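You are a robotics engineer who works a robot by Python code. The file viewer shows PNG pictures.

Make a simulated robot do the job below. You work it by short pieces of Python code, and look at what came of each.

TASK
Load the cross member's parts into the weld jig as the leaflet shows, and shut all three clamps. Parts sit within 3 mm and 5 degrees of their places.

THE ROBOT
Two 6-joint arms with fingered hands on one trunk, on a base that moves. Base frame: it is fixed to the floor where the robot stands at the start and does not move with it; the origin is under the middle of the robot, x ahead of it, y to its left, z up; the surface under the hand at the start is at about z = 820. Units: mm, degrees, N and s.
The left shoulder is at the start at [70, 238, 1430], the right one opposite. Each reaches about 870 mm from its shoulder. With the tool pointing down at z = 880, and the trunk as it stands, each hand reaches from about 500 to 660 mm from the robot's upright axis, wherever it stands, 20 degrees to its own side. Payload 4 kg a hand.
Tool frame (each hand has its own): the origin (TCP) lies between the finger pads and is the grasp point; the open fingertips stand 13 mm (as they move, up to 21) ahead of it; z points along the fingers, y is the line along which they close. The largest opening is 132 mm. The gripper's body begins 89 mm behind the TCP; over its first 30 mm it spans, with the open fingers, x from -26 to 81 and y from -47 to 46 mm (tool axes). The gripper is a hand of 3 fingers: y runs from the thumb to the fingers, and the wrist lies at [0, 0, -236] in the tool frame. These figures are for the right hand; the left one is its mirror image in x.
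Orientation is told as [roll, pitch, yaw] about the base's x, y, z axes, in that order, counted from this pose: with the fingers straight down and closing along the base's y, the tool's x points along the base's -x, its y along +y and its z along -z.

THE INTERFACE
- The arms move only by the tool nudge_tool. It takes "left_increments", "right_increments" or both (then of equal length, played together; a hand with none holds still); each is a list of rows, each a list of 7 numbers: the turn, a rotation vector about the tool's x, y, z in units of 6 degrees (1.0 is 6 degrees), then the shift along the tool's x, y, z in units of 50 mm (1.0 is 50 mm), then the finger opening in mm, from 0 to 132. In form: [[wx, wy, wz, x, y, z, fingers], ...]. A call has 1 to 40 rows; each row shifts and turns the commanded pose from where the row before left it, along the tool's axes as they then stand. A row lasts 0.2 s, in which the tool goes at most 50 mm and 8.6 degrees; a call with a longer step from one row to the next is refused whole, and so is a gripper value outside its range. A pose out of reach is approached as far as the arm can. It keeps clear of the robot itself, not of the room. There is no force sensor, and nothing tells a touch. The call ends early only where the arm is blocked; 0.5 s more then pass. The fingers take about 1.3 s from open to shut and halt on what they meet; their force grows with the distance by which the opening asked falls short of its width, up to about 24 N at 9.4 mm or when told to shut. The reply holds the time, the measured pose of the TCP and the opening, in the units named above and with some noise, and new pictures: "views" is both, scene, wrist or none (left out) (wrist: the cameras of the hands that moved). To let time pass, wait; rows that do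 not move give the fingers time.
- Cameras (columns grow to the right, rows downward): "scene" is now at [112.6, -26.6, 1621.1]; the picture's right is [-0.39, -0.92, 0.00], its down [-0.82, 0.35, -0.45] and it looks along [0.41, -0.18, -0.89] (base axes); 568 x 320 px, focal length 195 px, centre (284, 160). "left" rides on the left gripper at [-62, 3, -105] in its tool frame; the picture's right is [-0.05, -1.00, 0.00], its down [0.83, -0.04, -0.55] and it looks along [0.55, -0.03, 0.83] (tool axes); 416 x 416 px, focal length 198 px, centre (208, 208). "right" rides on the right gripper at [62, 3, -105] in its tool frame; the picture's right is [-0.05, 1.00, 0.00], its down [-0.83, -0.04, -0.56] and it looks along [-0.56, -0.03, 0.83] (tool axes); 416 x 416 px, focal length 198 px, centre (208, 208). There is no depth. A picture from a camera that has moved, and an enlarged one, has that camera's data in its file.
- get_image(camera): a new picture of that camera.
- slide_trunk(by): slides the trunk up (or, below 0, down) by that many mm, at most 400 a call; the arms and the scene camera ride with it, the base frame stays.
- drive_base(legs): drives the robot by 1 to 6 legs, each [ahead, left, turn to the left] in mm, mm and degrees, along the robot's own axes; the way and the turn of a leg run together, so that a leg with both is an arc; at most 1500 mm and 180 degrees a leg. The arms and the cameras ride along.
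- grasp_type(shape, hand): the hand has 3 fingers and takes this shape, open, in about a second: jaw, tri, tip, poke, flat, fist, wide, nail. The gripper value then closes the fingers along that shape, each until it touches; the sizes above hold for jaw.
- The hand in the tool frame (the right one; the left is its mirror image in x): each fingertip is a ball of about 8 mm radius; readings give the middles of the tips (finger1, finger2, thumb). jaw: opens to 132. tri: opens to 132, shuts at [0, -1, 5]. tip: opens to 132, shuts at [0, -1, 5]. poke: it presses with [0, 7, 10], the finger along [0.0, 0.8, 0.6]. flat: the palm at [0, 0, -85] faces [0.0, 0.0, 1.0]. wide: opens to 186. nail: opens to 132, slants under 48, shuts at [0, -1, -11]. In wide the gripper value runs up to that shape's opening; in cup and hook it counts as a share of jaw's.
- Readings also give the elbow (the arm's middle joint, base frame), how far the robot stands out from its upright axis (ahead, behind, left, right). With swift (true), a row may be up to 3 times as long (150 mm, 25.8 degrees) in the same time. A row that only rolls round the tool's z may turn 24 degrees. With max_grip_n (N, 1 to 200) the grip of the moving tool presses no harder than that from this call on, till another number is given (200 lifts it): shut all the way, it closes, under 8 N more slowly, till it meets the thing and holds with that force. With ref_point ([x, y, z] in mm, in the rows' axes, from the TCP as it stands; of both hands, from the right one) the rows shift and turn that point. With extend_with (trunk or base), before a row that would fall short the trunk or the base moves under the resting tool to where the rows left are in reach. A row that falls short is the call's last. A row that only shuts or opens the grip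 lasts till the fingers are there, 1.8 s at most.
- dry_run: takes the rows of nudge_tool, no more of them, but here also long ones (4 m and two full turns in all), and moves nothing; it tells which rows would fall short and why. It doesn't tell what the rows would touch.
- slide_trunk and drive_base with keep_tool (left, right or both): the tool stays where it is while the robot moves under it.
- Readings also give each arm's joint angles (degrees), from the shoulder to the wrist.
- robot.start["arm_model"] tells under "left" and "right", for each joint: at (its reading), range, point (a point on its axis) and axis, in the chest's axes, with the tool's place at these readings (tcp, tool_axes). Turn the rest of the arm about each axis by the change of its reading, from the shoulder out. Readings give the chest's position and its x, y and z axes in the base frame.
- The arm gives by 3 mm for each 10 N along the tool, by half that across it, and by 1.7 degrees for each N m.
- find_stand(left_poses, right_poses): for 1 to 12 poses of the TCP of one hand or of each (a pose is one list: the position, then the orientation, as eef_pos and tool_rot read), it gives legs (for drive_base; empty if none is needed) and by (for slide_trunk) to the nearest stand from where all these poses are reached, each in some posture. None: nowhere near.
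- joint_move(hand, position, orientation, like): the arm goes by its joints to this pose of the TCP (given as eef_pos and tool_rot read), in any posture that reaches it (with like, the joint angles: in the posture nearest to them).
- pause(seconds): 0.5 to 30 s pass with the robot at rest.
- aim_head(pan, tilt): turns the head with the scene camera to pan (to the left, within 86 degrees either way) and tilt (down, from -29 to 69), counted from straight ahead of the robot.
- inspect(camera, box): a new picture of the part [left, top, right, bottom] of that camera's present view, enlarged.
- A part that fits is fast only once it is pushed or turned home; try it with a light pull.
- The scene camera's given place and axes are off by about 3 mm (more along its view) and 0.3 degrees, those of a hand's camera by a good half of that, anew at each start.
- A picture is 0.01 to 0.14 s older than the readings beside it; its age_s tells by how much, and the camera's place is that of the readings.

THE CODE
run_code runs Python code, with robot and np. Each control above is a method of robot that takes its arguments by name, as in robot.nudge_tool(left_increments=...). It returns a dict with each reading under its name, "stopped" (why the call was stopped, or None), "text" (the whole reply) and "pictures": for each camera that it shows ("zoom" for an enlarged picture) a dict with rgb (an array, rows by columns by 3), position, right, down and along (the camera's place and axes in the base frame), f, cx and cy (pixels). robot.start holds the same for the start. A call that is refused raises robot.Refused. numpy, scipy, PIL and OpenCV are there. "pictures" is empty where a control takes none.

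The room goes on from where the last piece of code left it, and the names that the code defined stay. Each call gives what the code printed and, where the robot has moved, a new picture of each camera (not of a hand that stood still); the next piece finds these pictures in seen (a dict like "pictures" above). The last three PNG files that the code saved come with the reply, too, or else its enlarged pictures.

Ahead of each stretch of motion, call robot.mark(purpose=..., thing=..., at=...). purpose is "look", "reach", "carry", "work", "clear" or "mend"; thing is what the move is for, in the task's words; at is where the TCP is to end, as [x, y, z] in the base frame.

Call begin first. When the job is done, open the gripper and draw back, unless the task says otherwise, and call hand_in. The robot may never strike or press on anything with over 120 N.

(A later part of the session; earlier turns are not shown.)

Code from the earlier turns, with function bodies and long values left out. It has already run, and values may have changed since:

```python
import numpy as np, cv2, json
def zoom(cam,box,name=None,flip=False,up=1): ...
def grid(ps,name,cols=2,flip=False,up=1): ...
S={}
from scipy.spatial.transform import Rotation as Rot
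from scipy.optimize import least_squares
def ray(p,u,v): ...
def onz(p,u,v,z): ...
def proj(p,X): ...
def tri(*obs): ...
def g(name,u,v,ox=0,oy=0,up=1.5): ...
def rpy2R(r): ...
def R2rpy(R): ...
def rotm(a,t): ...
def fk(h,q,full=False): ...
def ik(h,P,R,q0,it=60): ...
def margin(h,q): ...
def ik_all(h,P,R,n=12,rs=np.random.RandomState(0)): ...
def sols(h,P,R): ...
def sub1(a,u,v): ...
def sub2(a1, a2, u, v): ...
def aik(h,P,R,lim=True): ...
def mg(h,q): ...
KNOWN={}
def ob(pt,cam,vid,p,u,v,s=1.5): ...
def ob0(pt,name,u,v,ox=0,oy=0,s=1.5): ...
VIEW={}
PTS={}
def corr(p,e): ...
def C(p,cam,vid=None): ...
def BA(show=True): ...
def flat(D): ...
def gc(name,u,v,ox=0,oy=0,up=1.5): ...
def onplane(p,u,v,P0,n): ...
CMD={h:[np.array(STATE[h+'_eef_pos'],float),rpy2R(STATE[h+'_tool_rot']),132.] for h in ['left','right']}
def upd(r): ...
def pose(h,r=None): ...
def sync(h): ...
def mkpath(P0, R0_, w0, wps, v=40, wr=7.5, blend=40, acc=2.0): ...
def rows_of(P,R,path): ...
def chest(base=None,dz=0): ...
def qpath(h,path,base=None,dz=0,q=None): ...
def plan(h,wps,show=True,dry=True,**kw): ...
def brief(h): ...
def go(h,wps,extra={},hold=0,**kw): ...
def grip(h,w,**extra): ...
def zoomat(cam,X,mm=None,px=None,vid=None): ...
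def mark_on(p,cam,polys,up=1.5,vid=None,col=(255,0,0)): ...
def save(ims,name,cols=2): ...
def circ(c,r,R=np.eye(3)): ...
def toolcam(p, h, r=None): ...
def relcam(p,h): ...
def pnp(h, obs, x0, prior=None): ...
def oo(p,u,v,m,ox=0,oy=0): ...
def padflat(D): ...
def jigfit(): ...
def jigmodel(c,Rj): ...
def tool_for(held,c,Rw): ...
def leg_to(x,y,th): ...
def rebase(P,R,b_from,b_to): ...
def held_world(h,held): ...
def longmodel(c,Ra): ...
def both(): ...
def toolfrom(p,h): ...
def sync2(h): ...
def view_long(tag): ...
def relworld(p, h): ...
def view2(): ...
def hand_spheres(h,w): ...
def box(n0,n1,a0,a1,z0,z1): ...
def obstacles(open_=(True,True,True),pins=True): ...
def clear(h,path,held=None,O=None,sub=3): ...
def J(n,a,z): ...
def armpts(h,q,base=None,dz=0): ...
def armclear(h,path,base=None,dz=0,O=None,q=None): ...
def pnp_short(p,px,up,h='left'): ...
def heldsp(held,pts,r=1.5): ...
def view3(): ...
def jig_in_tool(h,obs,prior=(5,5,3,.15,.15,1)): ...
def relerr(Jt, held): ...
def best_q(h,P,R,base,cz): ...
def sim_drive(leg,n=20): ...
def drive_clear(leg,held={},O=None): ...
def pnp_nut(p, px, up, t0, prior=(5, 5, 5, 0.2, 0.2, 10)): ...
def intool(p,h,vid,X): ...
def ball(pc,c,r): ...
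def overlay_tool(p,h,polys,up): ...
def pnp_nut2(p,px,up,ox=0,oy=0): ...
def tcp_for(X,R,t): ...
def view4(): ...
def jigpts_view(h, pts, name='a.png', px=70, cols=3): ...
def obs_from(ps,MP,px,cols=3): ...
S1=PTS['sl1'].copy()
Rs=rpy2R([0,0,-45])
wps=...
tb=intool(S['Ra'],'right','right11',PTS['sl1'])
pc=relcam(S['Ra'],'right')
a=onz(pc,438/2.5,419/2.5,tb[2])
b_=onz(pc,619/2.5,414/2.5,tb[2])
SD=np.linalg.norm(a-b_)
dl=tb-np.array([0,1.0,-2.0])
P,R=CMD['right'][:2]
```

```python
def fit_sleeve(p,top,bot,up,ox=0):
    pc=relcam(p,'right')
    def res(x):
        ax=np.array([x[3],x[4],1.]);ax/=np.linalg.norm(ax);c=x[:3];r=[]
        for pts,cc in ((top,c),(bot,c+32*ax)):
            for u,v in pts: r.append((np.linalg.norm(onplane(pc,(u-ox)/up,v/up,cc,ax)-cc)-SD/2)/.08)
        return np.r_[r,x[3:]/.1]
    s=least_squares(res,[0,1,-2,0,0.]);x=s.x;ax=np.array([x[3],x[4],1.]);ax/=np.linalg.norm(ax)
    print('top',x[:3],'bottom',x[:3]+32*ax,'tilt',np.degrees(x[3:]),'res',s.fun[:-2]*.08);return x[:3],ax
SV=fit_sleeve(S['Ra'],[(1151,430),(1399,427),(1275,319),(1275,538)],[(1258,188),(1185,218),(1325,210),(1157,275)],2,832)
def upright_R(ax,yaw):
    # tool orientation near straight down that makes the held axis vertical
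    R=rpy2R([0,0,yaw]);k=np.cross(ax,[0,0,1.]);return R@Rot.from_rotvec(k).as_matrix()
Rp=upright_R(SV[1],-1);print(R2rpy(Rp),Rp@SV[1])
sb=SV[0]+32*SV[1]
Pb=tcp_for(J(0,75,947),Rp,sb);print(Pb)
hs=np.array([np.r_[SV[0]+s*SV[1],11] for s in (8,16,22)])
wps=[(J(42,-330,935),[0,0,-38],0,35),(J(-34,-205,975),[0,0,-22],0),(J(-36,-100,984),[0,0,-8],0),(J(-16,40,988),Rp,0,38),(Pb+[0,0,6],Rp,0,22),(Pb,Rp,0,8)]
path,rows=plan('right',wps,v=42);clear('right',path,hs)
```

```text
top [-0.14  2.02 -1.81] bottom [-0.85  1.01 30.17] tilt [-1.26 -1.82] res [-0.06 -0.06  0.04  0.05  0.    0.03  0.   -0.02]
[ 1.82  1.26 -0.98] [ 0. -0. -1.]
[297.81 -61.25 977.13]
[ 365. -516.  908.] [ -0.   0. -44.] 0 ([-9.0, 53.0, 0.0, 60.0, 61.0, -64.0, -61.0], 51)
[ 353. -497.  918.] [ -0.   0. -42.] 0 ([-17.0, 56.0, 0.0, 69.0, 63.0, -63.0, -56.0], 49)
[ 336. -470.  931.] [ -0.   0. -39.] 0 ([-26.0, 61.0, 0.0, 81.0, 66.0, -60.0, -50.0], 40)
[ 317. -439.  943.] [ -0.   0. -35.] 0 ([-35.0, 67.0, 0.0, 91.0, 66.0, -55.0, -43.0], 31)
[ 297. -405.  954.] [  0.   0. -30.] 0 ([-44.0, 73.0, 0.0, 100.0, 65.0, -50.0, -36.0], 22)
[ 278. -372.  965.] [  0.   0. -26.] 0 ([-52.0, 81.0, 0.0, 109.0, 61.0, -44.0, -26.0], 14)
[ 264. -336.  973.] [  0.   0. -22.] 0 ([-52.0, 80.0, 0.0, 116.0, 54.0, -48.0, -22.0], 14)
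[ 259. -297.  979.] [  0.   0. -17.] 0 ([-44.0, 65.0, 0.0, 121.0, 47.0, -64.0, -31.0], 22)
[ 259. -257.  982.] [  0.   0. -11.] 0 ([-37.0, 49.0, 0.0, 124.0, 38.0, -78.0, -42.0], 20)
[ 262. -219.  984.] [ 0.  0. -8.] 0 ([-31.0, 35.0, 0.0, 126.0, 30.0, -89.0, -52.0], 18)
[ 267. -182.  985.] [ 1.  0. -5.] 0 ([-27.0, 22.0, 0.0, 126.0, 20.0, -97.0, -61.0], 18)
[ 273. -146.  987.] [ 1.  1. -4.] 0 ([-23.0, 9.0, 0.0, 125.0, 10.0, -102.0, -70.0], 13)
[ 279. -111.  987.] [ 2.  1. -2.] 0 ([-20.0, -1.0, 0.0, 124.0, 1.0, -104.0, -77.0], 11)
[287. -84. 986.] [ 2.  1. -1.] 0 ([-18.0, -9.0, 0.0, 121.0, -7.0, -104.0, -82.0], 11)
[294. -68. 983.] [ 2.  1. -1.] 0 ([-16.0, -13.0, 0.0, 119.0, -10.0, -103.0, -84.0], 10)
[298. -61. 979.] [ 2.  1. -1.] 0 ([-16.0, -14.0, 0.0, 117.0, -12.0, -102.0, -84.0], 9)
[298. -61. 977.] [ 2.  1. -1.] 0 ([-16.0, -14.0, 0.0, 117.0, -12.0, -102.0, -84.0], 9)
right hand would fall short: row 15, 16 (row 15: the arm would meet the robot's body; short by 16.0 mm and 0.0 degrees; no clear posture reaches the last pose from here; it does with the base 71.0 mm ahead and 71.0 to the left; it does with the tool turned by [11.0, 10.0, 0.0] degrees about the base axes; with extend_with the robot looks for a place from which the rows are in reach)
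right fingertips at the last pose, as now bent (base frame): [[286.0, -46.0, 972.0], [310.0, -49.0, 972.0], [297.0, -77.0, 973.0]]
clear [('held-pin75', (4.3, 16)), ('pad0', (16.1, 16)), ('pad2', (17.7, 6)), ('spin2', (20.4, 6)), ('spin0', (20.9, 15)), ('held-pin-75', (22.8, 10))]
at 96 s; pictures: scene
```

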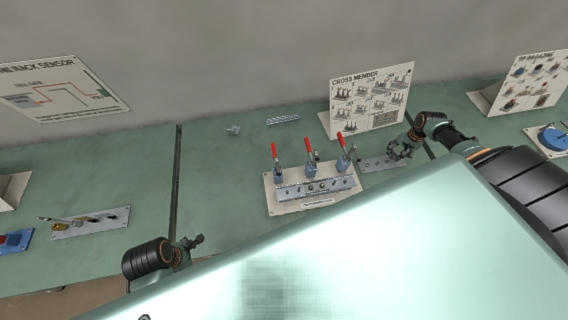

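```python
Pb=tcp_for(J(0,-75,947),Rp,sb);print(Pb)
wps=[(J(42,-330,935),[0,0,-38],0,35),(J(-34,-210,975),[0,0,-22],0),(J(-36,-135,984),[0,0,-10],0,36),(J(-14,-84,986),Rp,0,26),(Pb,Rp,0,12)]
path,rows=plan('right',wps,v=42,show=False);clear('right',path,hs)
```

```text
[ 294.88 -211.22  977.13]
right hand would fall short: row 7 (row 7: the arm can't take that pose from this posture; short by 37.0 mm and 5.0 degrees; another posture of the arm reaches the last pose; with extend_with the robot looks for a place from which the rows are in reach)
right fingertips at the last pose, as now bent (base frame): [[283.0, -196.0, 972.0], [307.0, -199.0, 972.0], [294.0, -227.0, 973.0]]
clear [('held-pin-75', (4.3, 13)), ('pad2', (19.0, 13)), ('spin2', (21.1, 7)), ('pin-75', (24.0, 13)), ('held-pin-125', (36.9, 9)), ('pad1', (39.7, 13))]
at 96 s; pictures: scene
```

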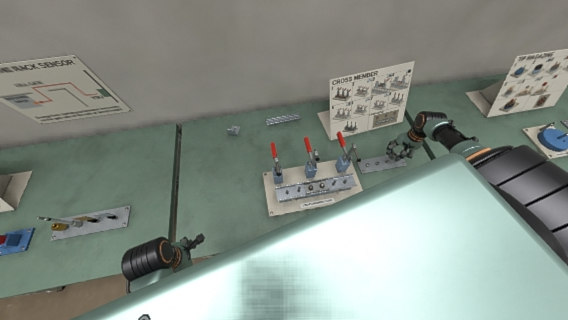

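```python
wps=[(J(42,-330,920),[0,0,-38],0,35),(J(-32,-205,950),[0,0,-22],0),(J(-35,-135,968),[0,0,-10],0,34),(J(-18,-88,988),Rp,0,24),(Pb+[-2,0,4],Rp,0,14),(Pb,Rp,0,8)]
path,rows=plan('right',wps,v=42,show=True);clear('right',path,hs)
```

```text
[ 364. -515.  907.] [ -0.   0. -44.] 0 ([-9.0, 53.0, 0.0, 60.0, 61.0, -64.0, -61.0], 51)
[ 351. -494.  913.] [ -0.   0. -42.] 0 ([-17.0, 55.0, 0.0, 69.0, 62.0, -63.0, -57.0], 49)
[ 332. -463.  920.] [ -0.   0. -38.] 0 ([-25.0, 58.0, 0.0, 80.0, 63.0, -60.0, -51.0], 41)
[ 312. -430.  928.] [ -0.   0. -34.] 0 ([-33.0, 62.0, 0.0, 90.0, 62.0, -57.0, -45.0], 33)
[ 292. -394.  937.] [  0.   0. -29.] 0 ([-39.0, 65.0, 0.0, 100.0, 58.0, -55.0, -40.0], 27)
[ 273. -359.  945.] [  0.   0. -24.] 0 ([-43.0, 65.0, 0.0, 108.0, 53.0, -56.0, -35.0], 23)
[ 262. -324.  954.] [  0.   0. -19.] 0 ([-43.0, 62.0, 0.0, 114.0, 48.0, -61.0, -35.0], 23)
[ 260. -292.  962.] [  0.   0. -14.] 0 ([-40.0, 55.0, 0.0, 118.0, 43.0, -69.0, -40.0], 26)
[ 262. -264.  971.] [ 0.  0. -9.] 0 ([-36.0, 48.0, 0.0, 121.0, 39.0, -77.0, -47.0], 23)
[ 269. -242.  979.] [ 1.  1. -5.] 0 ([-32.0, 43.0, 0.0, 123.0, 37.0, -84.0, -53.0], 21)
[ 278. -225.  985.] [ 2.  1. -2.] 0 ([-28.0, 38.0, 0.0, 123.0, 35.0, -89.0, -58.0], 21)
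[ 288. -215.  983.] [ 2.  1. -1.] 0 ([-25.0, 33.0, 0.0, 121.0, 32.0, -92.0, -61.0], 23)
[ 294. -212.  979.] [ 2.  1. -1.] 0 ([-24.0, 31.0, 0.0, 120.0, 31.0, -93.0, -63.0], 22)
[ 295. -211.  977.] [ 2.  1. -1.] 0 ([-23.0, 31.0, 0.0, 119.0, 30.0, -93.0, -63.0], 22)
every row is in reach
right fingertips at the last pose, as now bent (base frame): [[283.0, -196.0, 972.0], [307.0, -199.0, 972.0], [294.0, -226.0, 973.0]]
clear [('held-pin-75', (4.3, 13)), ('pad2', (19.0, 13)), ('spin2', (23.0, 13)), ('pin-75', (24.0, 13)), ('held-pin-125', (26.2, 8)), ('pin-125', (33.3, 8))]
at 96 s; pictures: scene
```

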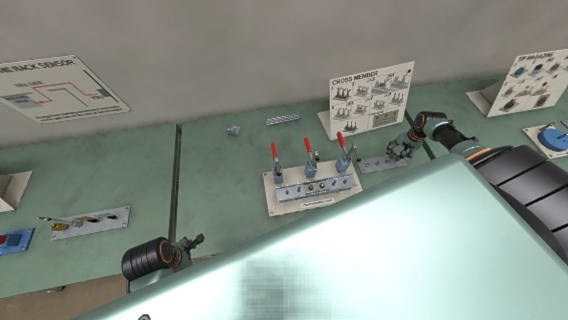

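```python
robot.mark(purpose='carry',thing='sleeve',at=J(0,-76,923).tolist())
r=go('right',wps,v=42,hold=1);sync2('right')
S['Ra']=zoom('right',[150,125,270,245],'b.png',up=2)
MP=[(0,-24,25.4),(0,24,25.4),(0,-125,26.8),(-23.7,-47.7,29.8),(-28,-170,15),(0,-75,0)]
ps=jigpts_view('right',MP)
```

```text
right t 98.8 pos [ 293.7 -211.1  978. ] rot [1.8, 0.9, -1.1] w 11.7 | cmd err [-1.18  0.12  0.87] [-0.02 -0.36 -0.12] 
 tips [[12.5, 14.0, 6.5], [-13.5, 12.2, 5.5], [0.1, -15.2, 4.4]] q [-23.9, 31.2, 0.0, 120.3, 30.3, -92.6, -62.8] chest [-55.1, 54.1, 1488.4] stopped None
sync [ 293.7 -211.1  978. ] [ 293.42 -212.47  978.27]
at 99 s; pictures: scene, right, b.png, a.png
```

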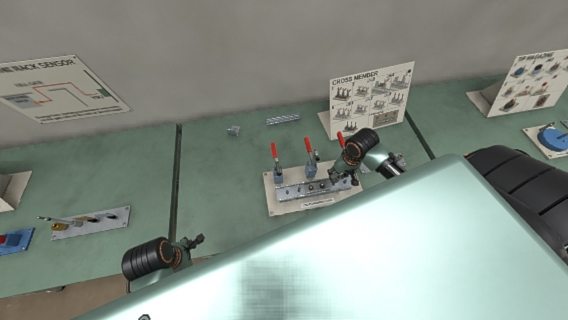

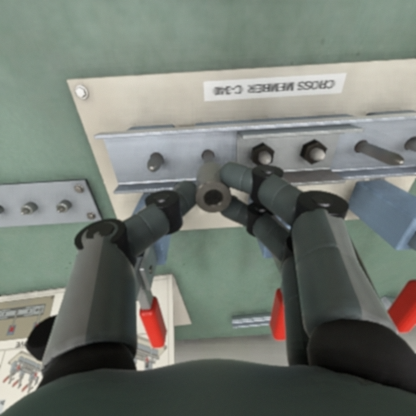

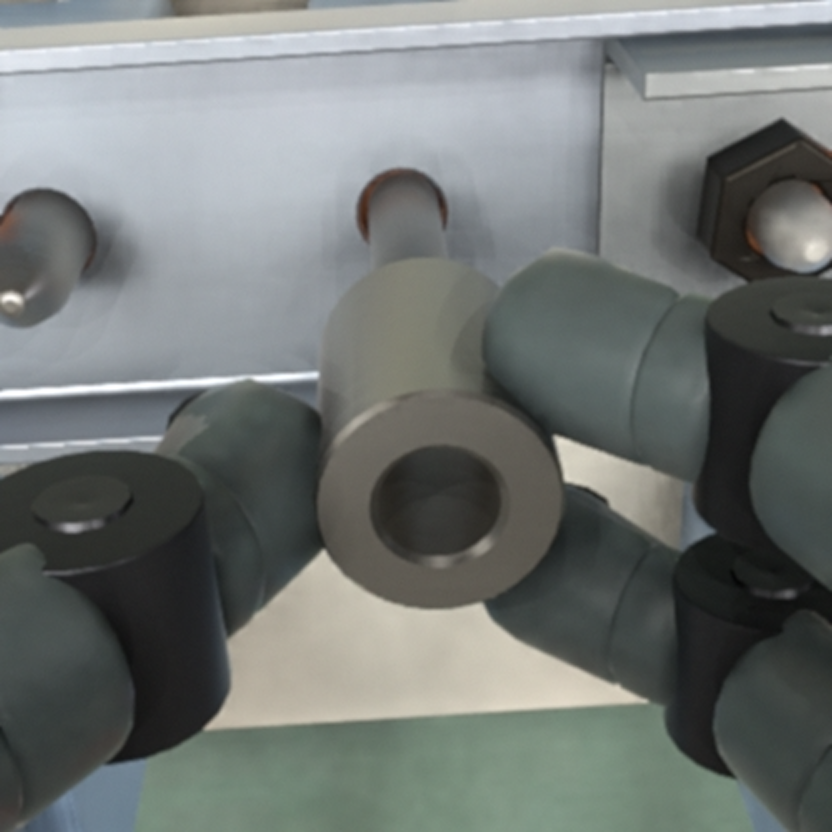

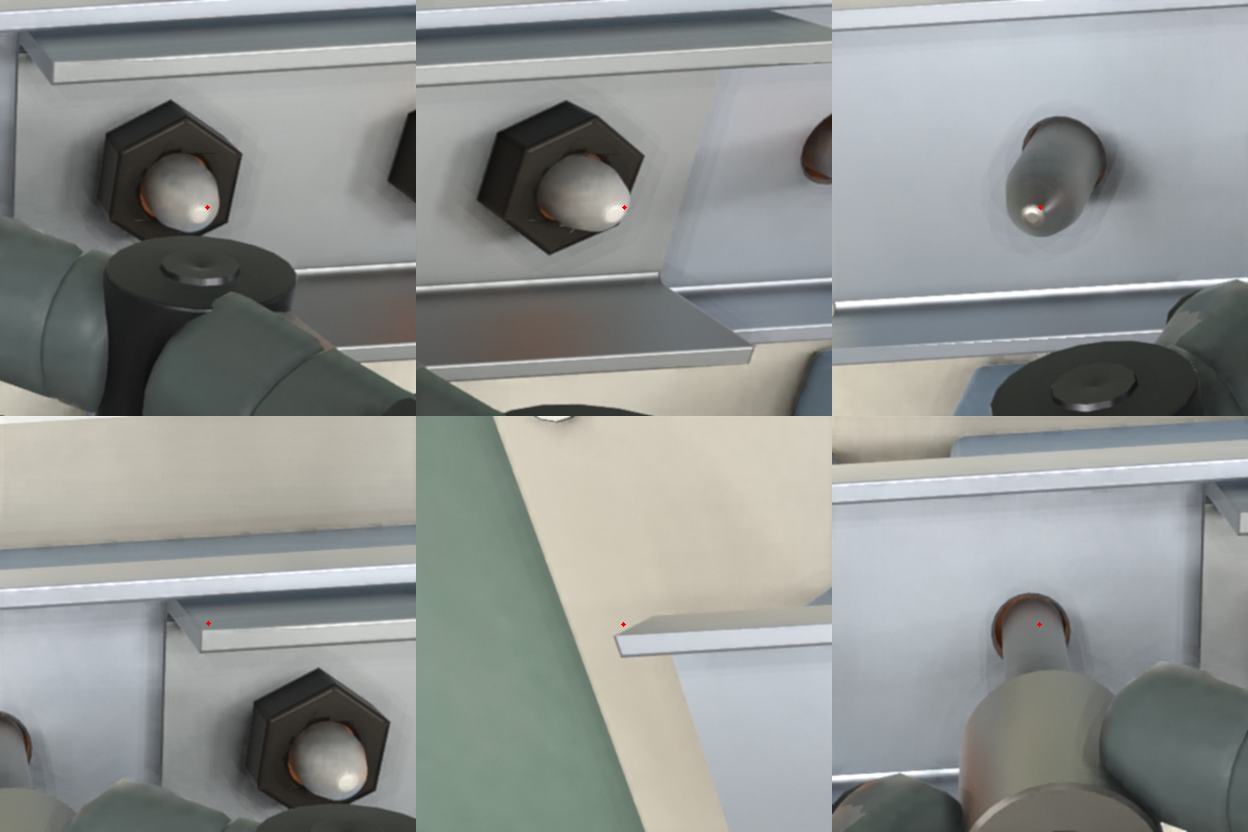

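```python
Jt=jig_in_tool('right',obs_from(ps,MP,[(201,214),(617,213),(1032,215),(201,629),(614,635),(1032,631)]),prior=(5,5,3,.3,.3,1))
SV=fit_sleeve(S['Ra'],[(317,500),(564,497),(440,391),(440,608)],[(423,258),(350,288),(490,280),(321,345)],2)
sb=SV[0]+32*SV[1];e=Jt[1].T@(sb-Jt[0]);print('top',Jt[1].T@(SV[0]-Jt[0]),'bottom',e)
```

```text
pnp [-3.62 73.58 87.22  0.22 -0.2  -0.14] sd [0.14 0.06 0.23 0.13 0.22 0.06] res [ 0.04 -0.45  0.27 -0.67  0.21  1.33 -1.04  1.22  0.01 -1.44  0.69 -0.1 ]
top [-0.5   1.8  -1.49] bottom [-1.    0.61 30.48] tilt [-0.9  -2.13] res [-0.06 -0.06  0.03  0.04 -0.01 -0.02  0.04  0.04]
top [ -1.45 -74.9   86.13] bottom [ -1.59 -74.95  54.13]
at 99 s; pictures: none, as the robot has not moved
```

```python
P,R=CMD['right'][:2]
r=go('right',[(P+[1.4,0,-2],R,0,4),(P+[1.4,0,-36],R,0,6)],acc=1)
S['Ra']=zoom('right',[150,125,270,245],'b.png',up=2)
```

```text
right t 101.5 pos [ 295.9 -211.8  941.1] rot [1.9, 0.8, -1.1] w 11.7 | cmd err [ 0.94 -0.01 -1.04] [ 0.07 -0.15 -0.07] 
 tips [[12.5, 14.0, 6.5], [-13.5, 12.2, 5.5], [0.1, -15.2, 4.4]] q [-23.1, 26.3, 0.0, 113.6, 26.2, -88.4, -67.8] chest [-54.9, 54.6, 1488.4] stopped None
at 101 s; pictures: scene, right, b.png
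```

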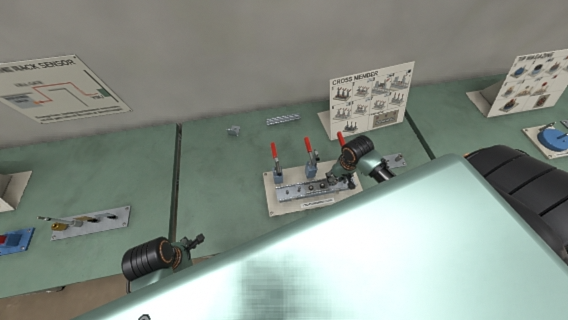

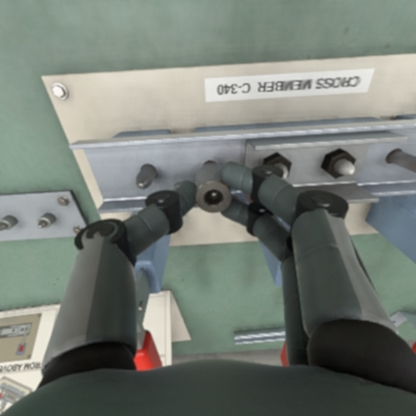

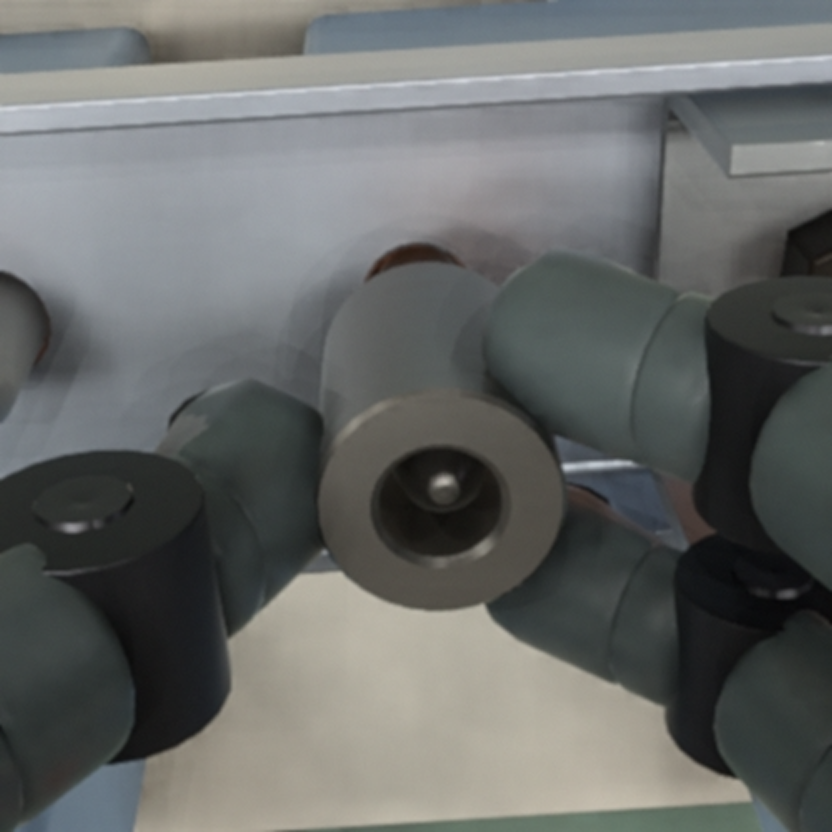

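```python
P,R=CMD['right'][:2]
r=go('right',[(P+[0,0.2,-17.3],R,0,6)],acc=1)
S['Rb']=zoom('right',[150,125,270,245])
robot.mark(purpose='clear',thing='sleeve',at=J(-15,-85,964).tolist())
r=grip('right',25)
S['Ra']=zoom('right',[150,125,270,245]);grid([S['Rb'],S['Ra']],'a.png',up=2)
S2=PTS['sl2'].copy()
P,R=CMD['right'][:2]
wps=[(P+[0,0,24],None,25,14),(J(-18,-90,964),[0,0,-4],28,26),(J(-35,-140,960),[0,0,-10],32),(J(-33,-210,948),[0,0,-22],36),(J(35,-345,932),[0,0,-38],36),(np.r_[S2[:2],932]-Rs@[0,1.5,0],Rs,36,34)]
path,rows=plan('right',wps,v=42);clear('right',path)
print(qpath('right',[(np.r_[S2[:2],869],Rs,0)],dz=-42))
```

```text
right t 102.5 pos [ 295.8 -212.6  925.7] rot [1.9, 0.8, -1.1] w 11.7 | cmd err [ 0.84 -1.01  0.86] [ 0.07 -0.15 -0.07] 
 tips [[12.5, 15.1, 6.4], [-13.5, 12.2, 5.5], [0.1, -15.2, 4.4]] q [-22.7, 24.6, 0.0, 110.7, 24.8, -86.5, -69.6] chest [-53.7, 54.4, 1490.2] stopped None
right t 103.8 pos [ 295.  -212.8  925. ] rot [1.8, 0.9, -1.1] w 25.3 | cmd err [ 0.04 -1.21  0.16] [-0.03 -0.05 -0.07] 
 tips [[11.0, 20.8, 4.7], [-12.2, 20.8, 5.9], [-0.2, -20.9, 3.5]] q [-22.8, 24.7, 0.0, 110.7, 24.7, -86.5, -69.6] chest [-54.1, 53.9, 1490.2] stopped None
[ 295. -212.  928.] [ 2.  1. -1.] 25 ([-23.0, 25.0, 0.0, 111.0, 25.0, -87.0, -70.0], 28)
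[ 295. -212.  938.] [ 2.  1. -1.] 25 ([-23.0, 26.0, 0.0, 113.0, 26.0, -88.0, -69.0], 27)
[ 289. -216.  951.] [ 1.  1. -2.] 26 ([-25.0, 28.0, 0.0, 116.0, 27.0, -89.0, -65.0], 26)
[ 276. -233.  960.] [ 0.  0. -5.] 28 ([-29.0, 34.0, 0.0, 119.0, 30.0, -86.0, -59.0], 25)
[ 264. -265.  960.] [ 0.  0. -9.] 31 ([-35.0, 45.0, 0.0, 119.0, 36.0, -78.0, -49.0], 25)
[ 259. -304.  955.] [  0.   0. -15.] 34 ([-41.0, 56.0, 0.0, 116.0, 44.0, -67.0, -40.0], 25)
[ 264. -342.  949.] [  0.   0. -21.] 35 ([-44.0, 64.0, 0.0, 111.0, 50.0, -57.0, -35.0], 22)
[ 276. -379.  944.] [  0.   0. -26.] 36 ([-44.0, 68.0, 0.0, 105.0, 57.0, -52.0, -36.0], 22)
[ 294. -415.  940.] [  0.   0. -30.] 36 ([-41.0, 68.0, 0.0, 97.0, 63.0, -52.0, -41.0], 25)
[ 311. -451.  935.] [  0.   0. -35.] 36 ([-36.0, 66.0, 0.0, 88.0, 67.0, -54.0, -46.0], 30)
[ 327. -484.  933.] [  0.   0. -38.] 36 ([-29.0, 63.0, 0.0, 79.0, 69.0, -57.0, -52.0], 37)
[ 341. -515.  932.] [  0.   0. -41.] 36 ([-22.0, 61.0, 0.0, 70.0, 69.0, -60.0, -58.0], 44)
[ 355. -544.  932.] [  0.   0. -43.] 36 ([-13.0, 58.0, 0.0, 60.0, 68.0, -63.0, -64.0], 52)
[ 365. -565.  932.] [  0.   0. -44.] 36 ([-6.0, 56.0, 0.0, 51.0, 66.0, -65.0, -70.0], 49)
[ 368. -572.  932.] [  0.   0. -45.] 36 ([-3.0, 56.0, 0.0, 48.0, 65.0, -66.0, -71.0], 46)
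every row is in reach
right fingertips at the last pose, as now bent (base frame): [[377.0, -548.0, 925.0], [394.0, -565.0, 925.0], [356.0, -587.0, 926.0]]
clear [('pin-75', (0.5, 3)), ('pin-125', (7.3, 0)), ('pad2', (18.6, 1)), ('spin2', (22.5, 0)), ('pad1', (48.4, 1)), ('post1', (49.1, 0))]
[array([  2.39,  52.21,   0.  ,  41.07,  61.15, -64.44, -75.48])]
at 104 s; pictures: scene, right, a.png
```

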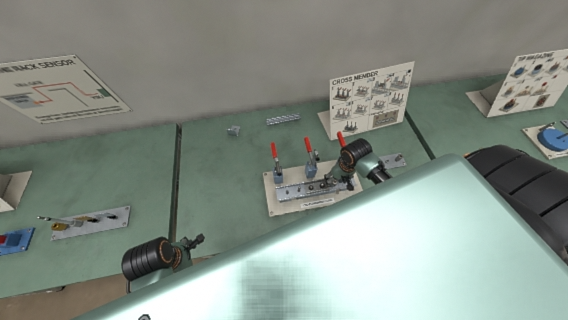

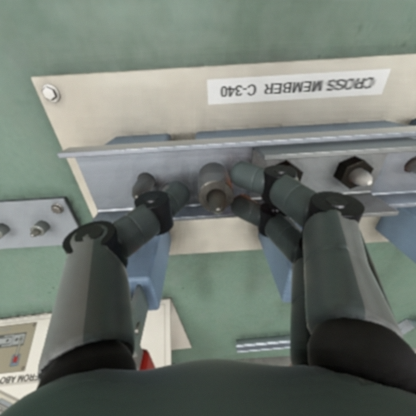

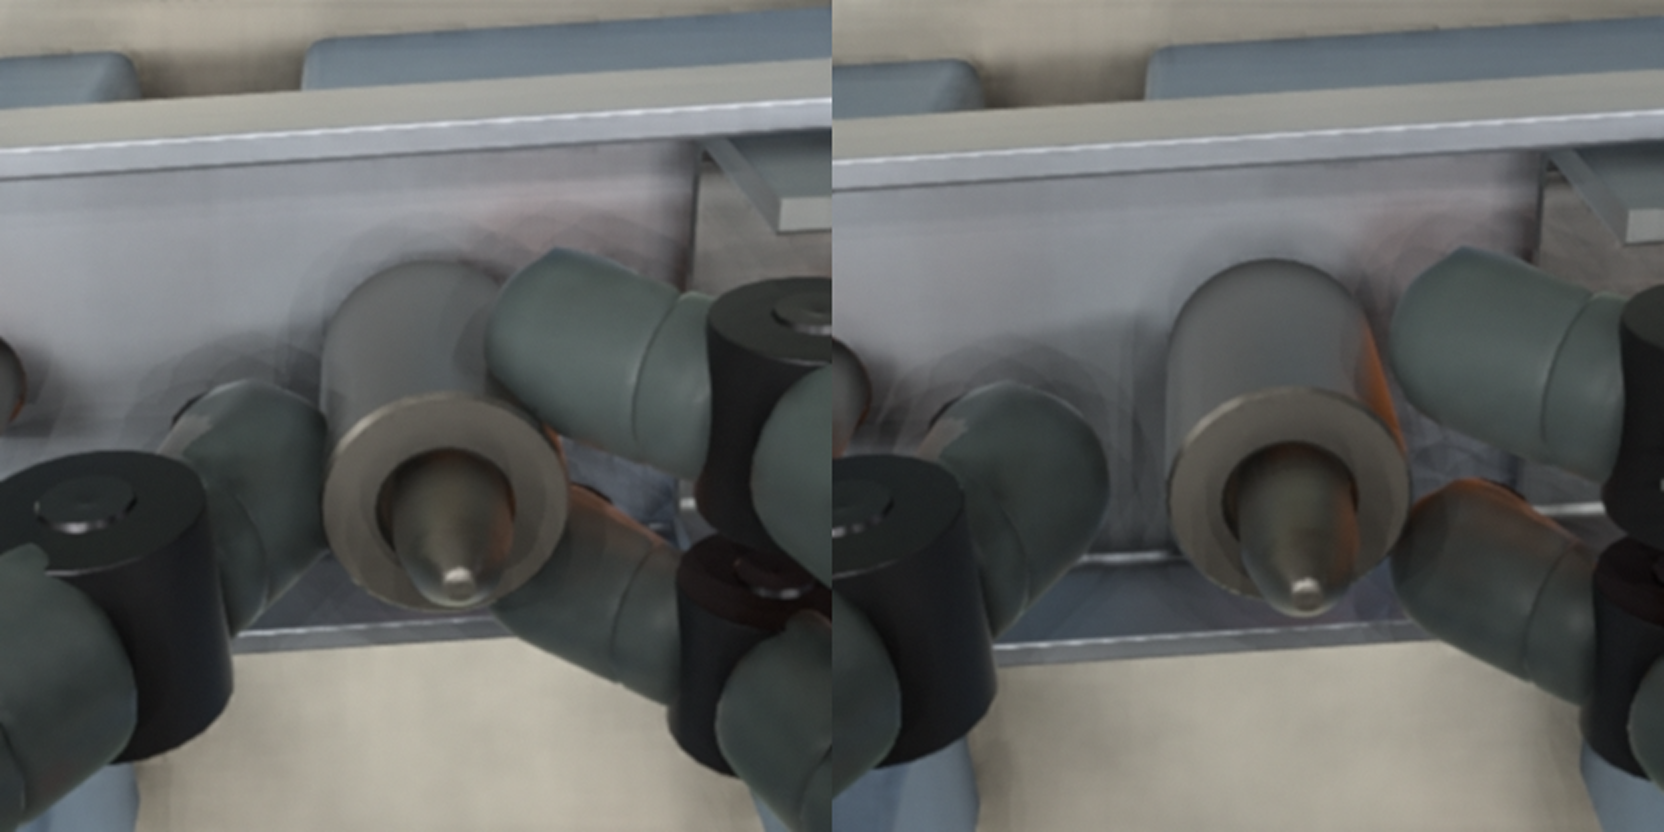

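```python
wps[0]=(P+[0,0,34],None,25,15);wps[1]=(J(-18,-88,968),[0,0,-4],28,24)
path,rows=plan('right',wps,v=42,show=False,dry=False);clear('right',path)
robot.mark(purpose='reach',thing='sleeve',at=[float(S2[0]),float(S2[1]),869.])
r=go('right',wps,v=42)
r=upd(robot.slide_trunk(by=-43));brief('right');sync('left');sync2('right')
S['Ra']=zoom('right',[120,110,300,290],'a.png',up=2.5)
```

```text
clear [('pin-75', (4.6, 2)), ('pin-125', (7.4, 0)), ('pad2', (18.6, 1)), ('spin2', (22.5, 0)), ('pad1', (47.3, 2)), ('post1', (49.1, 0))]
right t 107.9 pos [ 369.2 -570.8  929.1] rot [-0.2, 0.2, -44.6] w 35.1 | cmd err [ 0.88  1.25 -2.9 ] [-0.    0.28  0.4 ] 
 tips [[11.5, 25.9, 4.8], [-12.4, 25.9, 5.2], [0.1, -26.6, 4.1]] q [-3.5, 56.0, 0.0, 49.0, 65.1, -65.7, -71.1] chest [-54.3, 52.2, 1489.7] stopped None
right t 109.1 pos [ 370.1 -571.1  886.9] rot [-0.2, 0.1, -44.6] w 35.1 | cmd err [  1.78   0.95 -45.1 ] [-0.07  0.21  0.4 ] 
 tips [[11.5, 25.9, 4.8], [-12.4, 25.9, 5.2], [0.1, -26.6, 4.1]] q [-3.3, 55.8, 0.0, 48.6, 65.0, -65.7, -71.3] chest [-53.9, 52.7, 1447.7] stopped None
sync [ 370.1 -571.1  886.9] [ 368.37 -572.67  886.51]
at 109 s; pictures: scene, right, left, a.png
```

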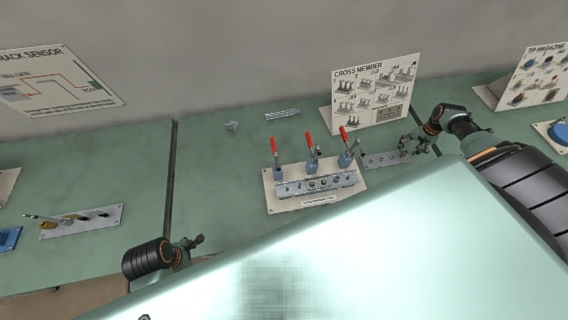

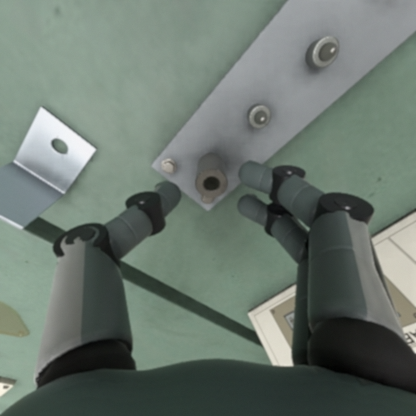

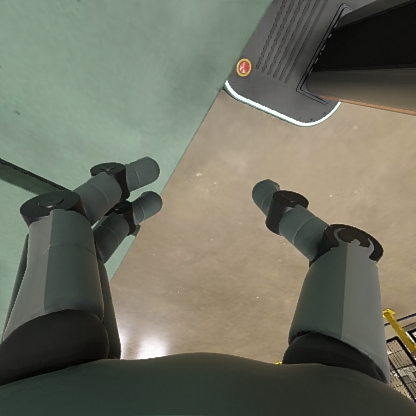

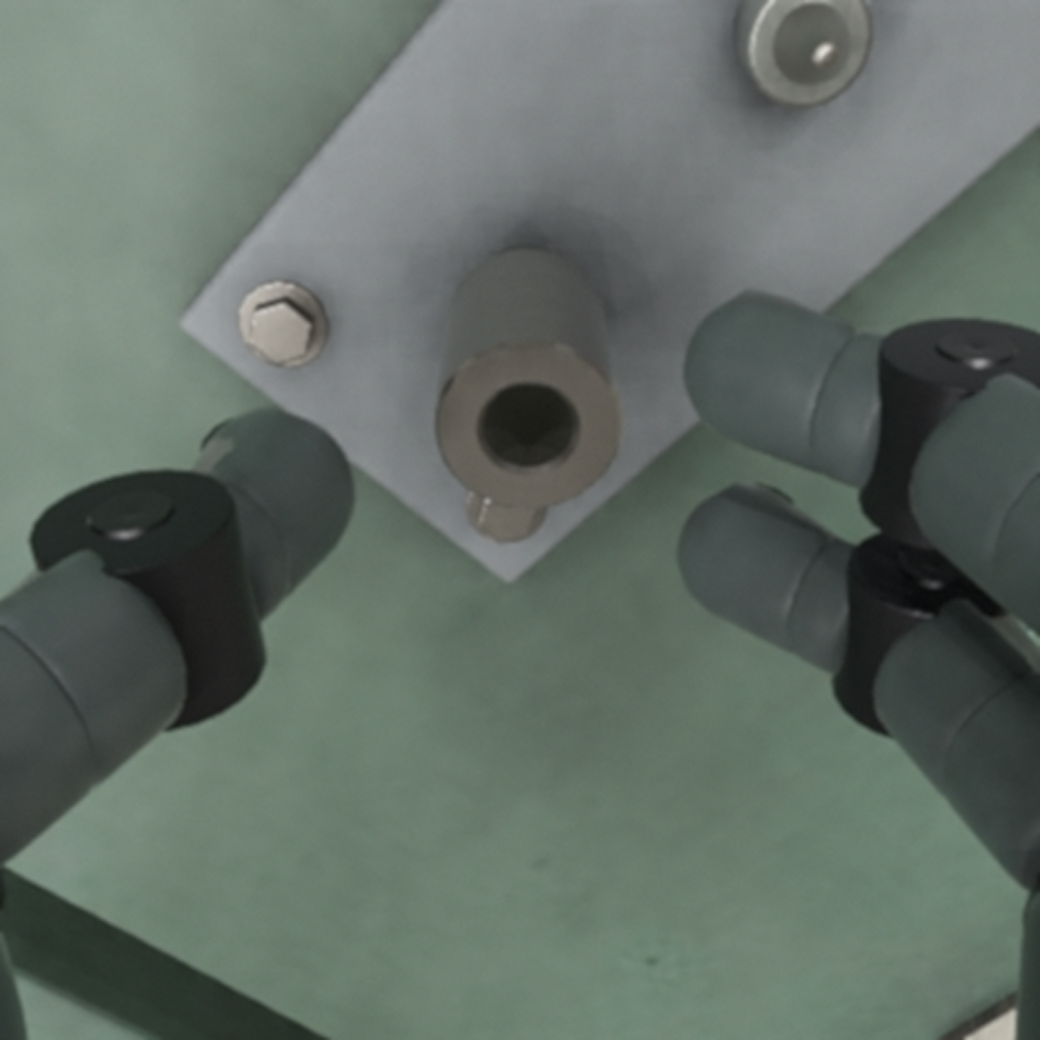

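```python
S['Rbr']=zoom('right',[0,95,140,235])
for n,uv in [('sl2',(528.5,426.5)),('tb0',(280,332))]: ob(n,'right','right12',S['Ra'],uv[0]/2.5,uv[1]/2.5,.8)
BA(['sl']);tb=intool(S['Ra'],'right','right12',PTS['sl2']);print(tb,VIEW['right12'])
pc=relcam(S['Ra'],'right');a=onz(pc,436/2.5,426/2.5,tb[2]);b_=onz(pc,621/2.5,422/2.5,tb[2]);print('dia',np.linalg.norm(a-b_))
dl=tb-np.array([0,1.3,-2.0]);print(dl)
P,R=CMD['right'][:2]
r=go('right',[(P+R@dl,R,36,9)],acc=1)
S['Rb']=zoom('right',[150,135,270,255]);grid([S['Rb'],S['Rbr']],'a.png',up=2)
```

```text
scene [ 0.98 -4.74  3.31 -0.1  -0.58 -0.17] +- [1.71 2.08 1.24 0.13 0.1  0.08]
left [ 0.93  0.84  0.6  -0.05 -0.02 -0.06] +- [0.88 0.89 0.91 0.11 0.11 0.11]
right [-1.59  0.64  0.78  0.04  0.16 -0.05] +- [0.89 0.93 1.51 0.12 0.13 0.12]
rms 0.37142535378215563 bad [('sc2', 'scene0', [-2.5, -1.8])]
sl1 [ 370.06 -521.03  871.29] [0.86 0.98 1.58]
sl2 [ 369.38 -570.94  871.31] [0.91 1.06 1.58]
[ 0.43  0.8  15.29] [-0.11 -0.08 -0.08  0.01 -0.    0.01]
dia 21.5408758846501
[ 0.43 -0.5  17.29]
right t 110.8 pos [ 369.8 -570.2  870.4] rot [-0.2, 0.2, -44.6] w 35.1 | cmd err [1.29 1.74 0.98] [ 0.    0.07 -0.01] 
 tips [[11.5, 25.9, 4.8], [-12.4, 25.9, 5.2], [0.1, -26.6, 4.1]] q [0.3, 53.2, 0.0, 43.9, 62.2, -64.8, -74.0] chest [-53.7, 52.6, 1447.7] stopped None
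at 111 s; pictures: scene, right, a.png
```

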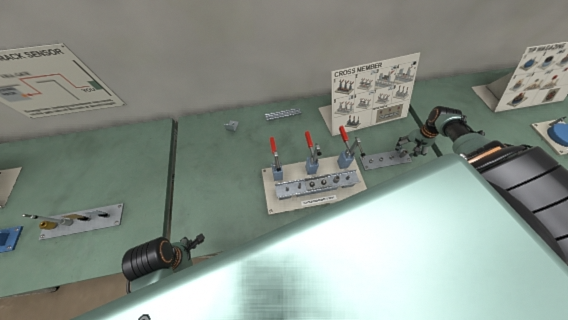

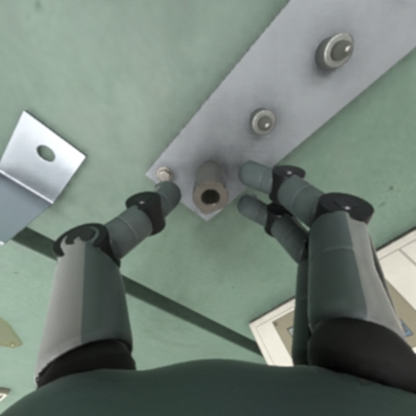

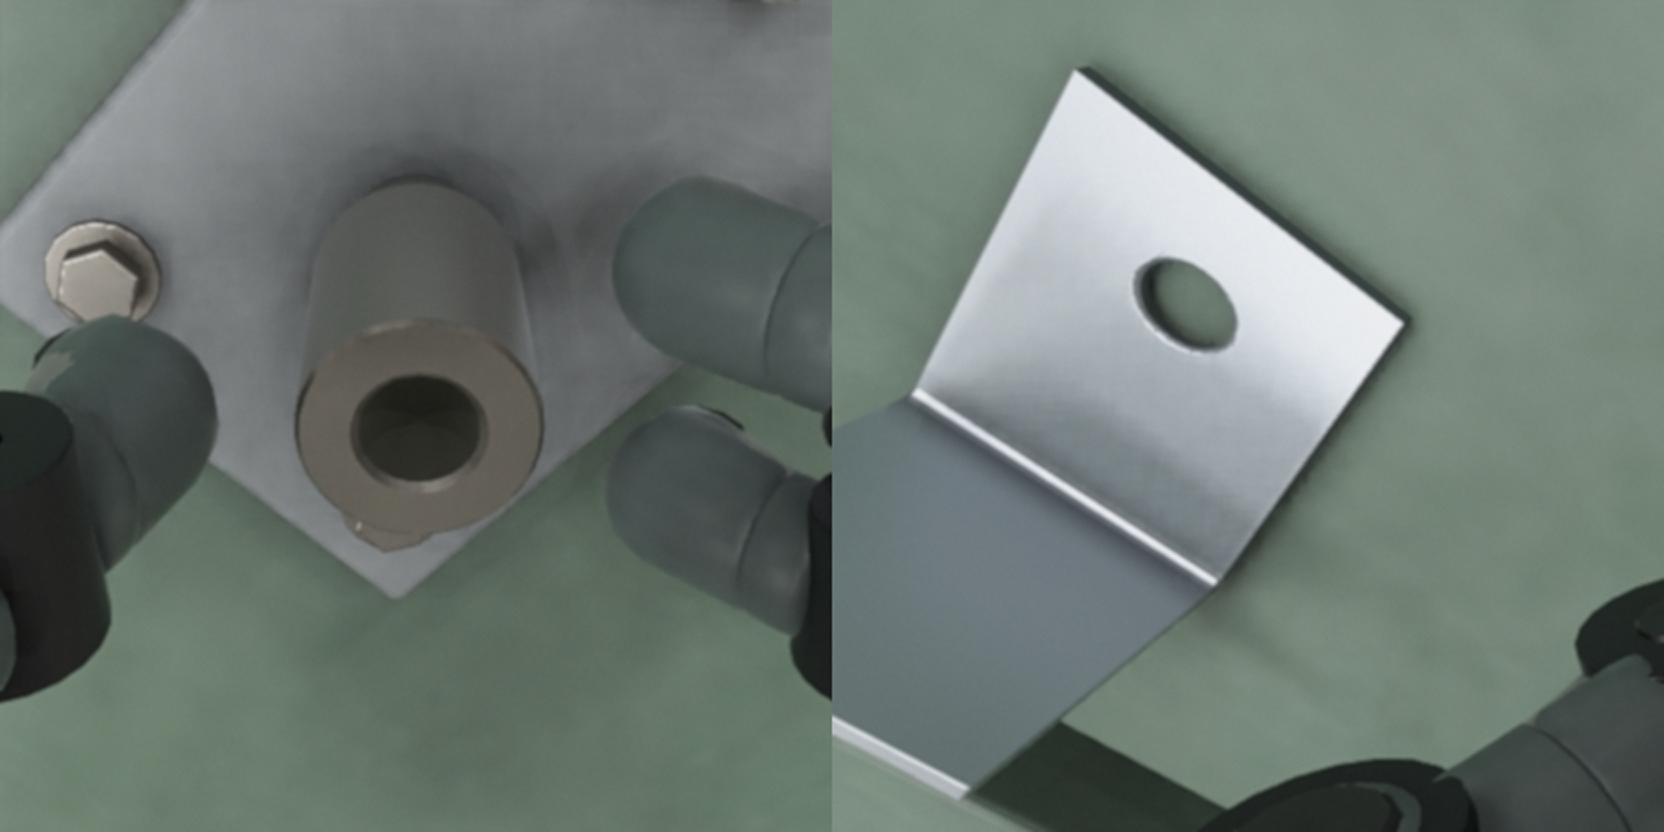

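```python
r=grip('right',0,max_grip_n=9)
robot.mark(purpose='carry',thing='sleeve',at=J(0,74,923).tolist())
r=upd(robot.slide_trunk(by=43));brief('right');sync('left');sync2('right')
S['Ra']=zoom('right',[150,135,270,255],'a.png',up=2)
for n,uv in [('b2h',(1185,304)),('b2c0',(1403,322)),('b2c3',(1076,69)),('b2c1',(1215,583)),('b2c4',(914,395)),('b2c2',(970,792)),('b2c5',(963,800))]: ob(n,'right','right12',S['Rbr'],(uv[0]-832)/2,uv[1]/2,1.5)
KNOWN['b2c3']=KNOWN['b2c4']=(np.array([np.nan,np.nan,823.]),1.);KNOWN['b2c5']=(np.array([np.nan,np.nan,875.]),1.)
BA(['b2'])
TS=(PTS['th0']+PTS['th1'])/2;print(TS)
res=[]
for bx in (-10,10,30):
    for th in (15,20,25,30):
        for by in (20,40,60,80,100):
            b=(bx,by,th)
            m1,q1=best_q('right',J(0,75,983),rpy2R([0,0,-60]),b,1490);m2,q2=best_q('right',J(0,75,924),rpy2R([0,0,-60]),b,1490)
            m3,q3=best_q('right',J(60,75,995),rpy2R([0,0,-85]),b,1490)
            cz=[cz for cz in range(1400,1230,-10) if best_q('right',[TS[0],TS[1],832],rpy2R([0,0,-88.5]),b,cz)[0]>=6]
            if cz and min(m1,m2,m3)>3 and q1[1]>-9: res.append((cz[0],round(min(m1,m2,m3)),b,np.round(q1).tolist()))
for x in sorted(res,reverse=True)[:25]: print(x)
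```

```text
right t 112.5 pos [ 370.  -571.5  870.6] rot [-0.2, 0.2, -44.6] w 13.3 | cmd err [1.49 0.44 1.18] [ 0.    0.07 -0.01] 
 tips [[11.4, 14.8, 4.8], [-11.7, 13.4, 5.5], [-0.1, -14.8, 4.1]] q [0.5, 53.1, 0.0, 43.5, 62.1, -64.7, -74.3] chest [-53.6, 52.5, 1447.7] stopped None
right t 113.6 pos [ 369.6 -571.2  911.7] rot [-0.2, 0.2, -44.6] w 13.0 | cmd err [ 1.09  0.74 42.28] [ 0.    0.07 -0.01] 
 tips [[11.4, 14.8, 4.8], [-11.7, 12.8, 5.0], [-0.1, -14.8, 4.1]] q [0.1, 53.3, 0.0, 44.0, 62.4, -64.8, -74.0] chest [-54.5, 51.1, 1489.3] stopped None
sync [ 369.6 -571.2  911.7] [ 368.73 -570.95  911.88]
scene [ 0.91 -4.64  3.25 -0.09 -0.57 -0.17] +- [1.7  2.07 1.23 0.13 0.1  0.08]
left [ 0.91  0.81  0.62 -0.05 -0.02 -0.06] +- [0.88 0.88 0.91 0.11 0.11 0.11]
right [-1.66  0.7   0.51  0.04  0.18 -0.04] +- [0.89 0.91 1.38 0.11 0.13 0.12]
rms 0.3735751301236222 bad [('sc2', 'scene0', [-2.5, -1.8])]
b2c0 [ 291.16 -631.6   821.43] [1.04 1.49 2.35]
b2c1 [ 288.06 -691.18  823.91] [1.12 1.78 2.12]
b2c2 [ 287.32 -697.9   871.95] [1.09 1.53 1.58]
b2c3 [ 245.87 -628.34  823.  ] [1.33 1.32 1.  ]
b2c4 [ 242.61 -690.39  823.  ] [1.4  1.79 1.  ]
b2c5 [ 288.19 -695.62  875.  ] [1.26 2.38 1.  ]
b2h [ 267.24 -649.77  822.71] [1.08 1.22 1.11]
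[731.25 -83.35 822.91]
(1400, 8, (30, 40, 30), [-45.0, -9.0, 0.0, 136.0, -6.0, -91.0, -6.0])
(1400, 7, (30, 80, 30), [-49.0, 9.0, 0.0, 137.0, 6.0, -88.0, 6.0])
(1400, 7, (30, 60, 30), [-47.0, -0.0, 0.0, 137.0, -0.0, -90.0, -0.0])
(1400, 6, (30, 100, 30), [-52.0, 18.0, 0.0, 138.0, 11.0, -85.0, 13.0])
(1380, 8, (30, 100, 25), [-46.0, 10.0, 0.0, 136.0, 7.0, -90.0, 2.0])
(1380, 8, (30, 80, 25), [-44.0, 1.0, 0.0, 136.0, 1.0, -92.0, -4.0])
(1370, 9, (30, 60, 25), [-42.0, -8.0, 0.0, 135.0, -6.0, -92.0, -11.0])
(1370, 9, (10, 60, 30), [-43.0, 5.0, 0.0, 135.0, 3.0, -92.0, 3.0])
(1370, 8, (10, 100, 30), [-48.0, 23.0, 0.0, 136.0, 15.0, -86.0, 16.0])
(1370, 8, (10, 80, 30), [-45.0, 13.0, 0.0, 136.0, 9.0, -90.0, 10.0])
(1360, 10, (10, 40, 30), [-41.0, -4.0, 0.0, 134.0, -3.0, -94.0, -3.0])
(1340, 11, (10, 60, 25), [-38.0, -4.0, 0.0, 133.0, -3.0, -95.0, -7.0])
(1340, 10, (30, 80, 20), [-40.0, -7.0, 0.0, 134.0, -5.0, -94.0, -15.0])
(1340, 10, (10, 80, 25), [-40.0, 5.0, 0.0, 134.0, 4.0, -94.0, -2.0])
(1340, 9, (30, 100, 20), [-41.0, 2.0, 0.0, 135.0, 1.0, -94.0, -9.0])
(1340, 9, (10, 100, 25), [-42.0, 14.0, 0.0, 135.0, 10.0, -92.0, 5.0])
(1330, 11, (-10, 40, 30), [-37.0, 1.0, 0.0, 133.0, 1.0, -96.0, 1.0])
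(1330, 10, (-10, 100, 30), [-45.0, 27.0, 0.0, 134.0, 19.0, -86.0, 18.0])
(1330, 10, (-10, 80, 30), [-42.0, 17.0, 0.0, 134.0, 13.0, -91.0, 12.0])
(1330, 10, (-10, 60, 30), [-39.0, 9.0, 0.0, 134.0, 7.0, -94.0, 6.0])
(1320, 12, (-10, 20, 30), [-35.0, -7.0, 0.0, 132.0, -5.0, -97.0, -4.0])
(1310, 11, (30, 100, 15), [-37.0, -6.0, 0.0, 133.0, -5.0, -96.0, -19.0])
(1300, 12, (10, 80, 20), [-36.0, -4.0, 0.0, 132.0, -3.0, -96.0, -12.0])
(1300, 11, (10, 100, 20), [-37.0, 5.0, 0.0, 133.0, 4.0, -96.0, -7.0])
(1290, 12, (-10, 80, 25), [-37.0, 8.0, 0.0, 132.0, 7.0, -96.0, 1.0])
at 114 s; pictures: scene, right, left, a.png
```

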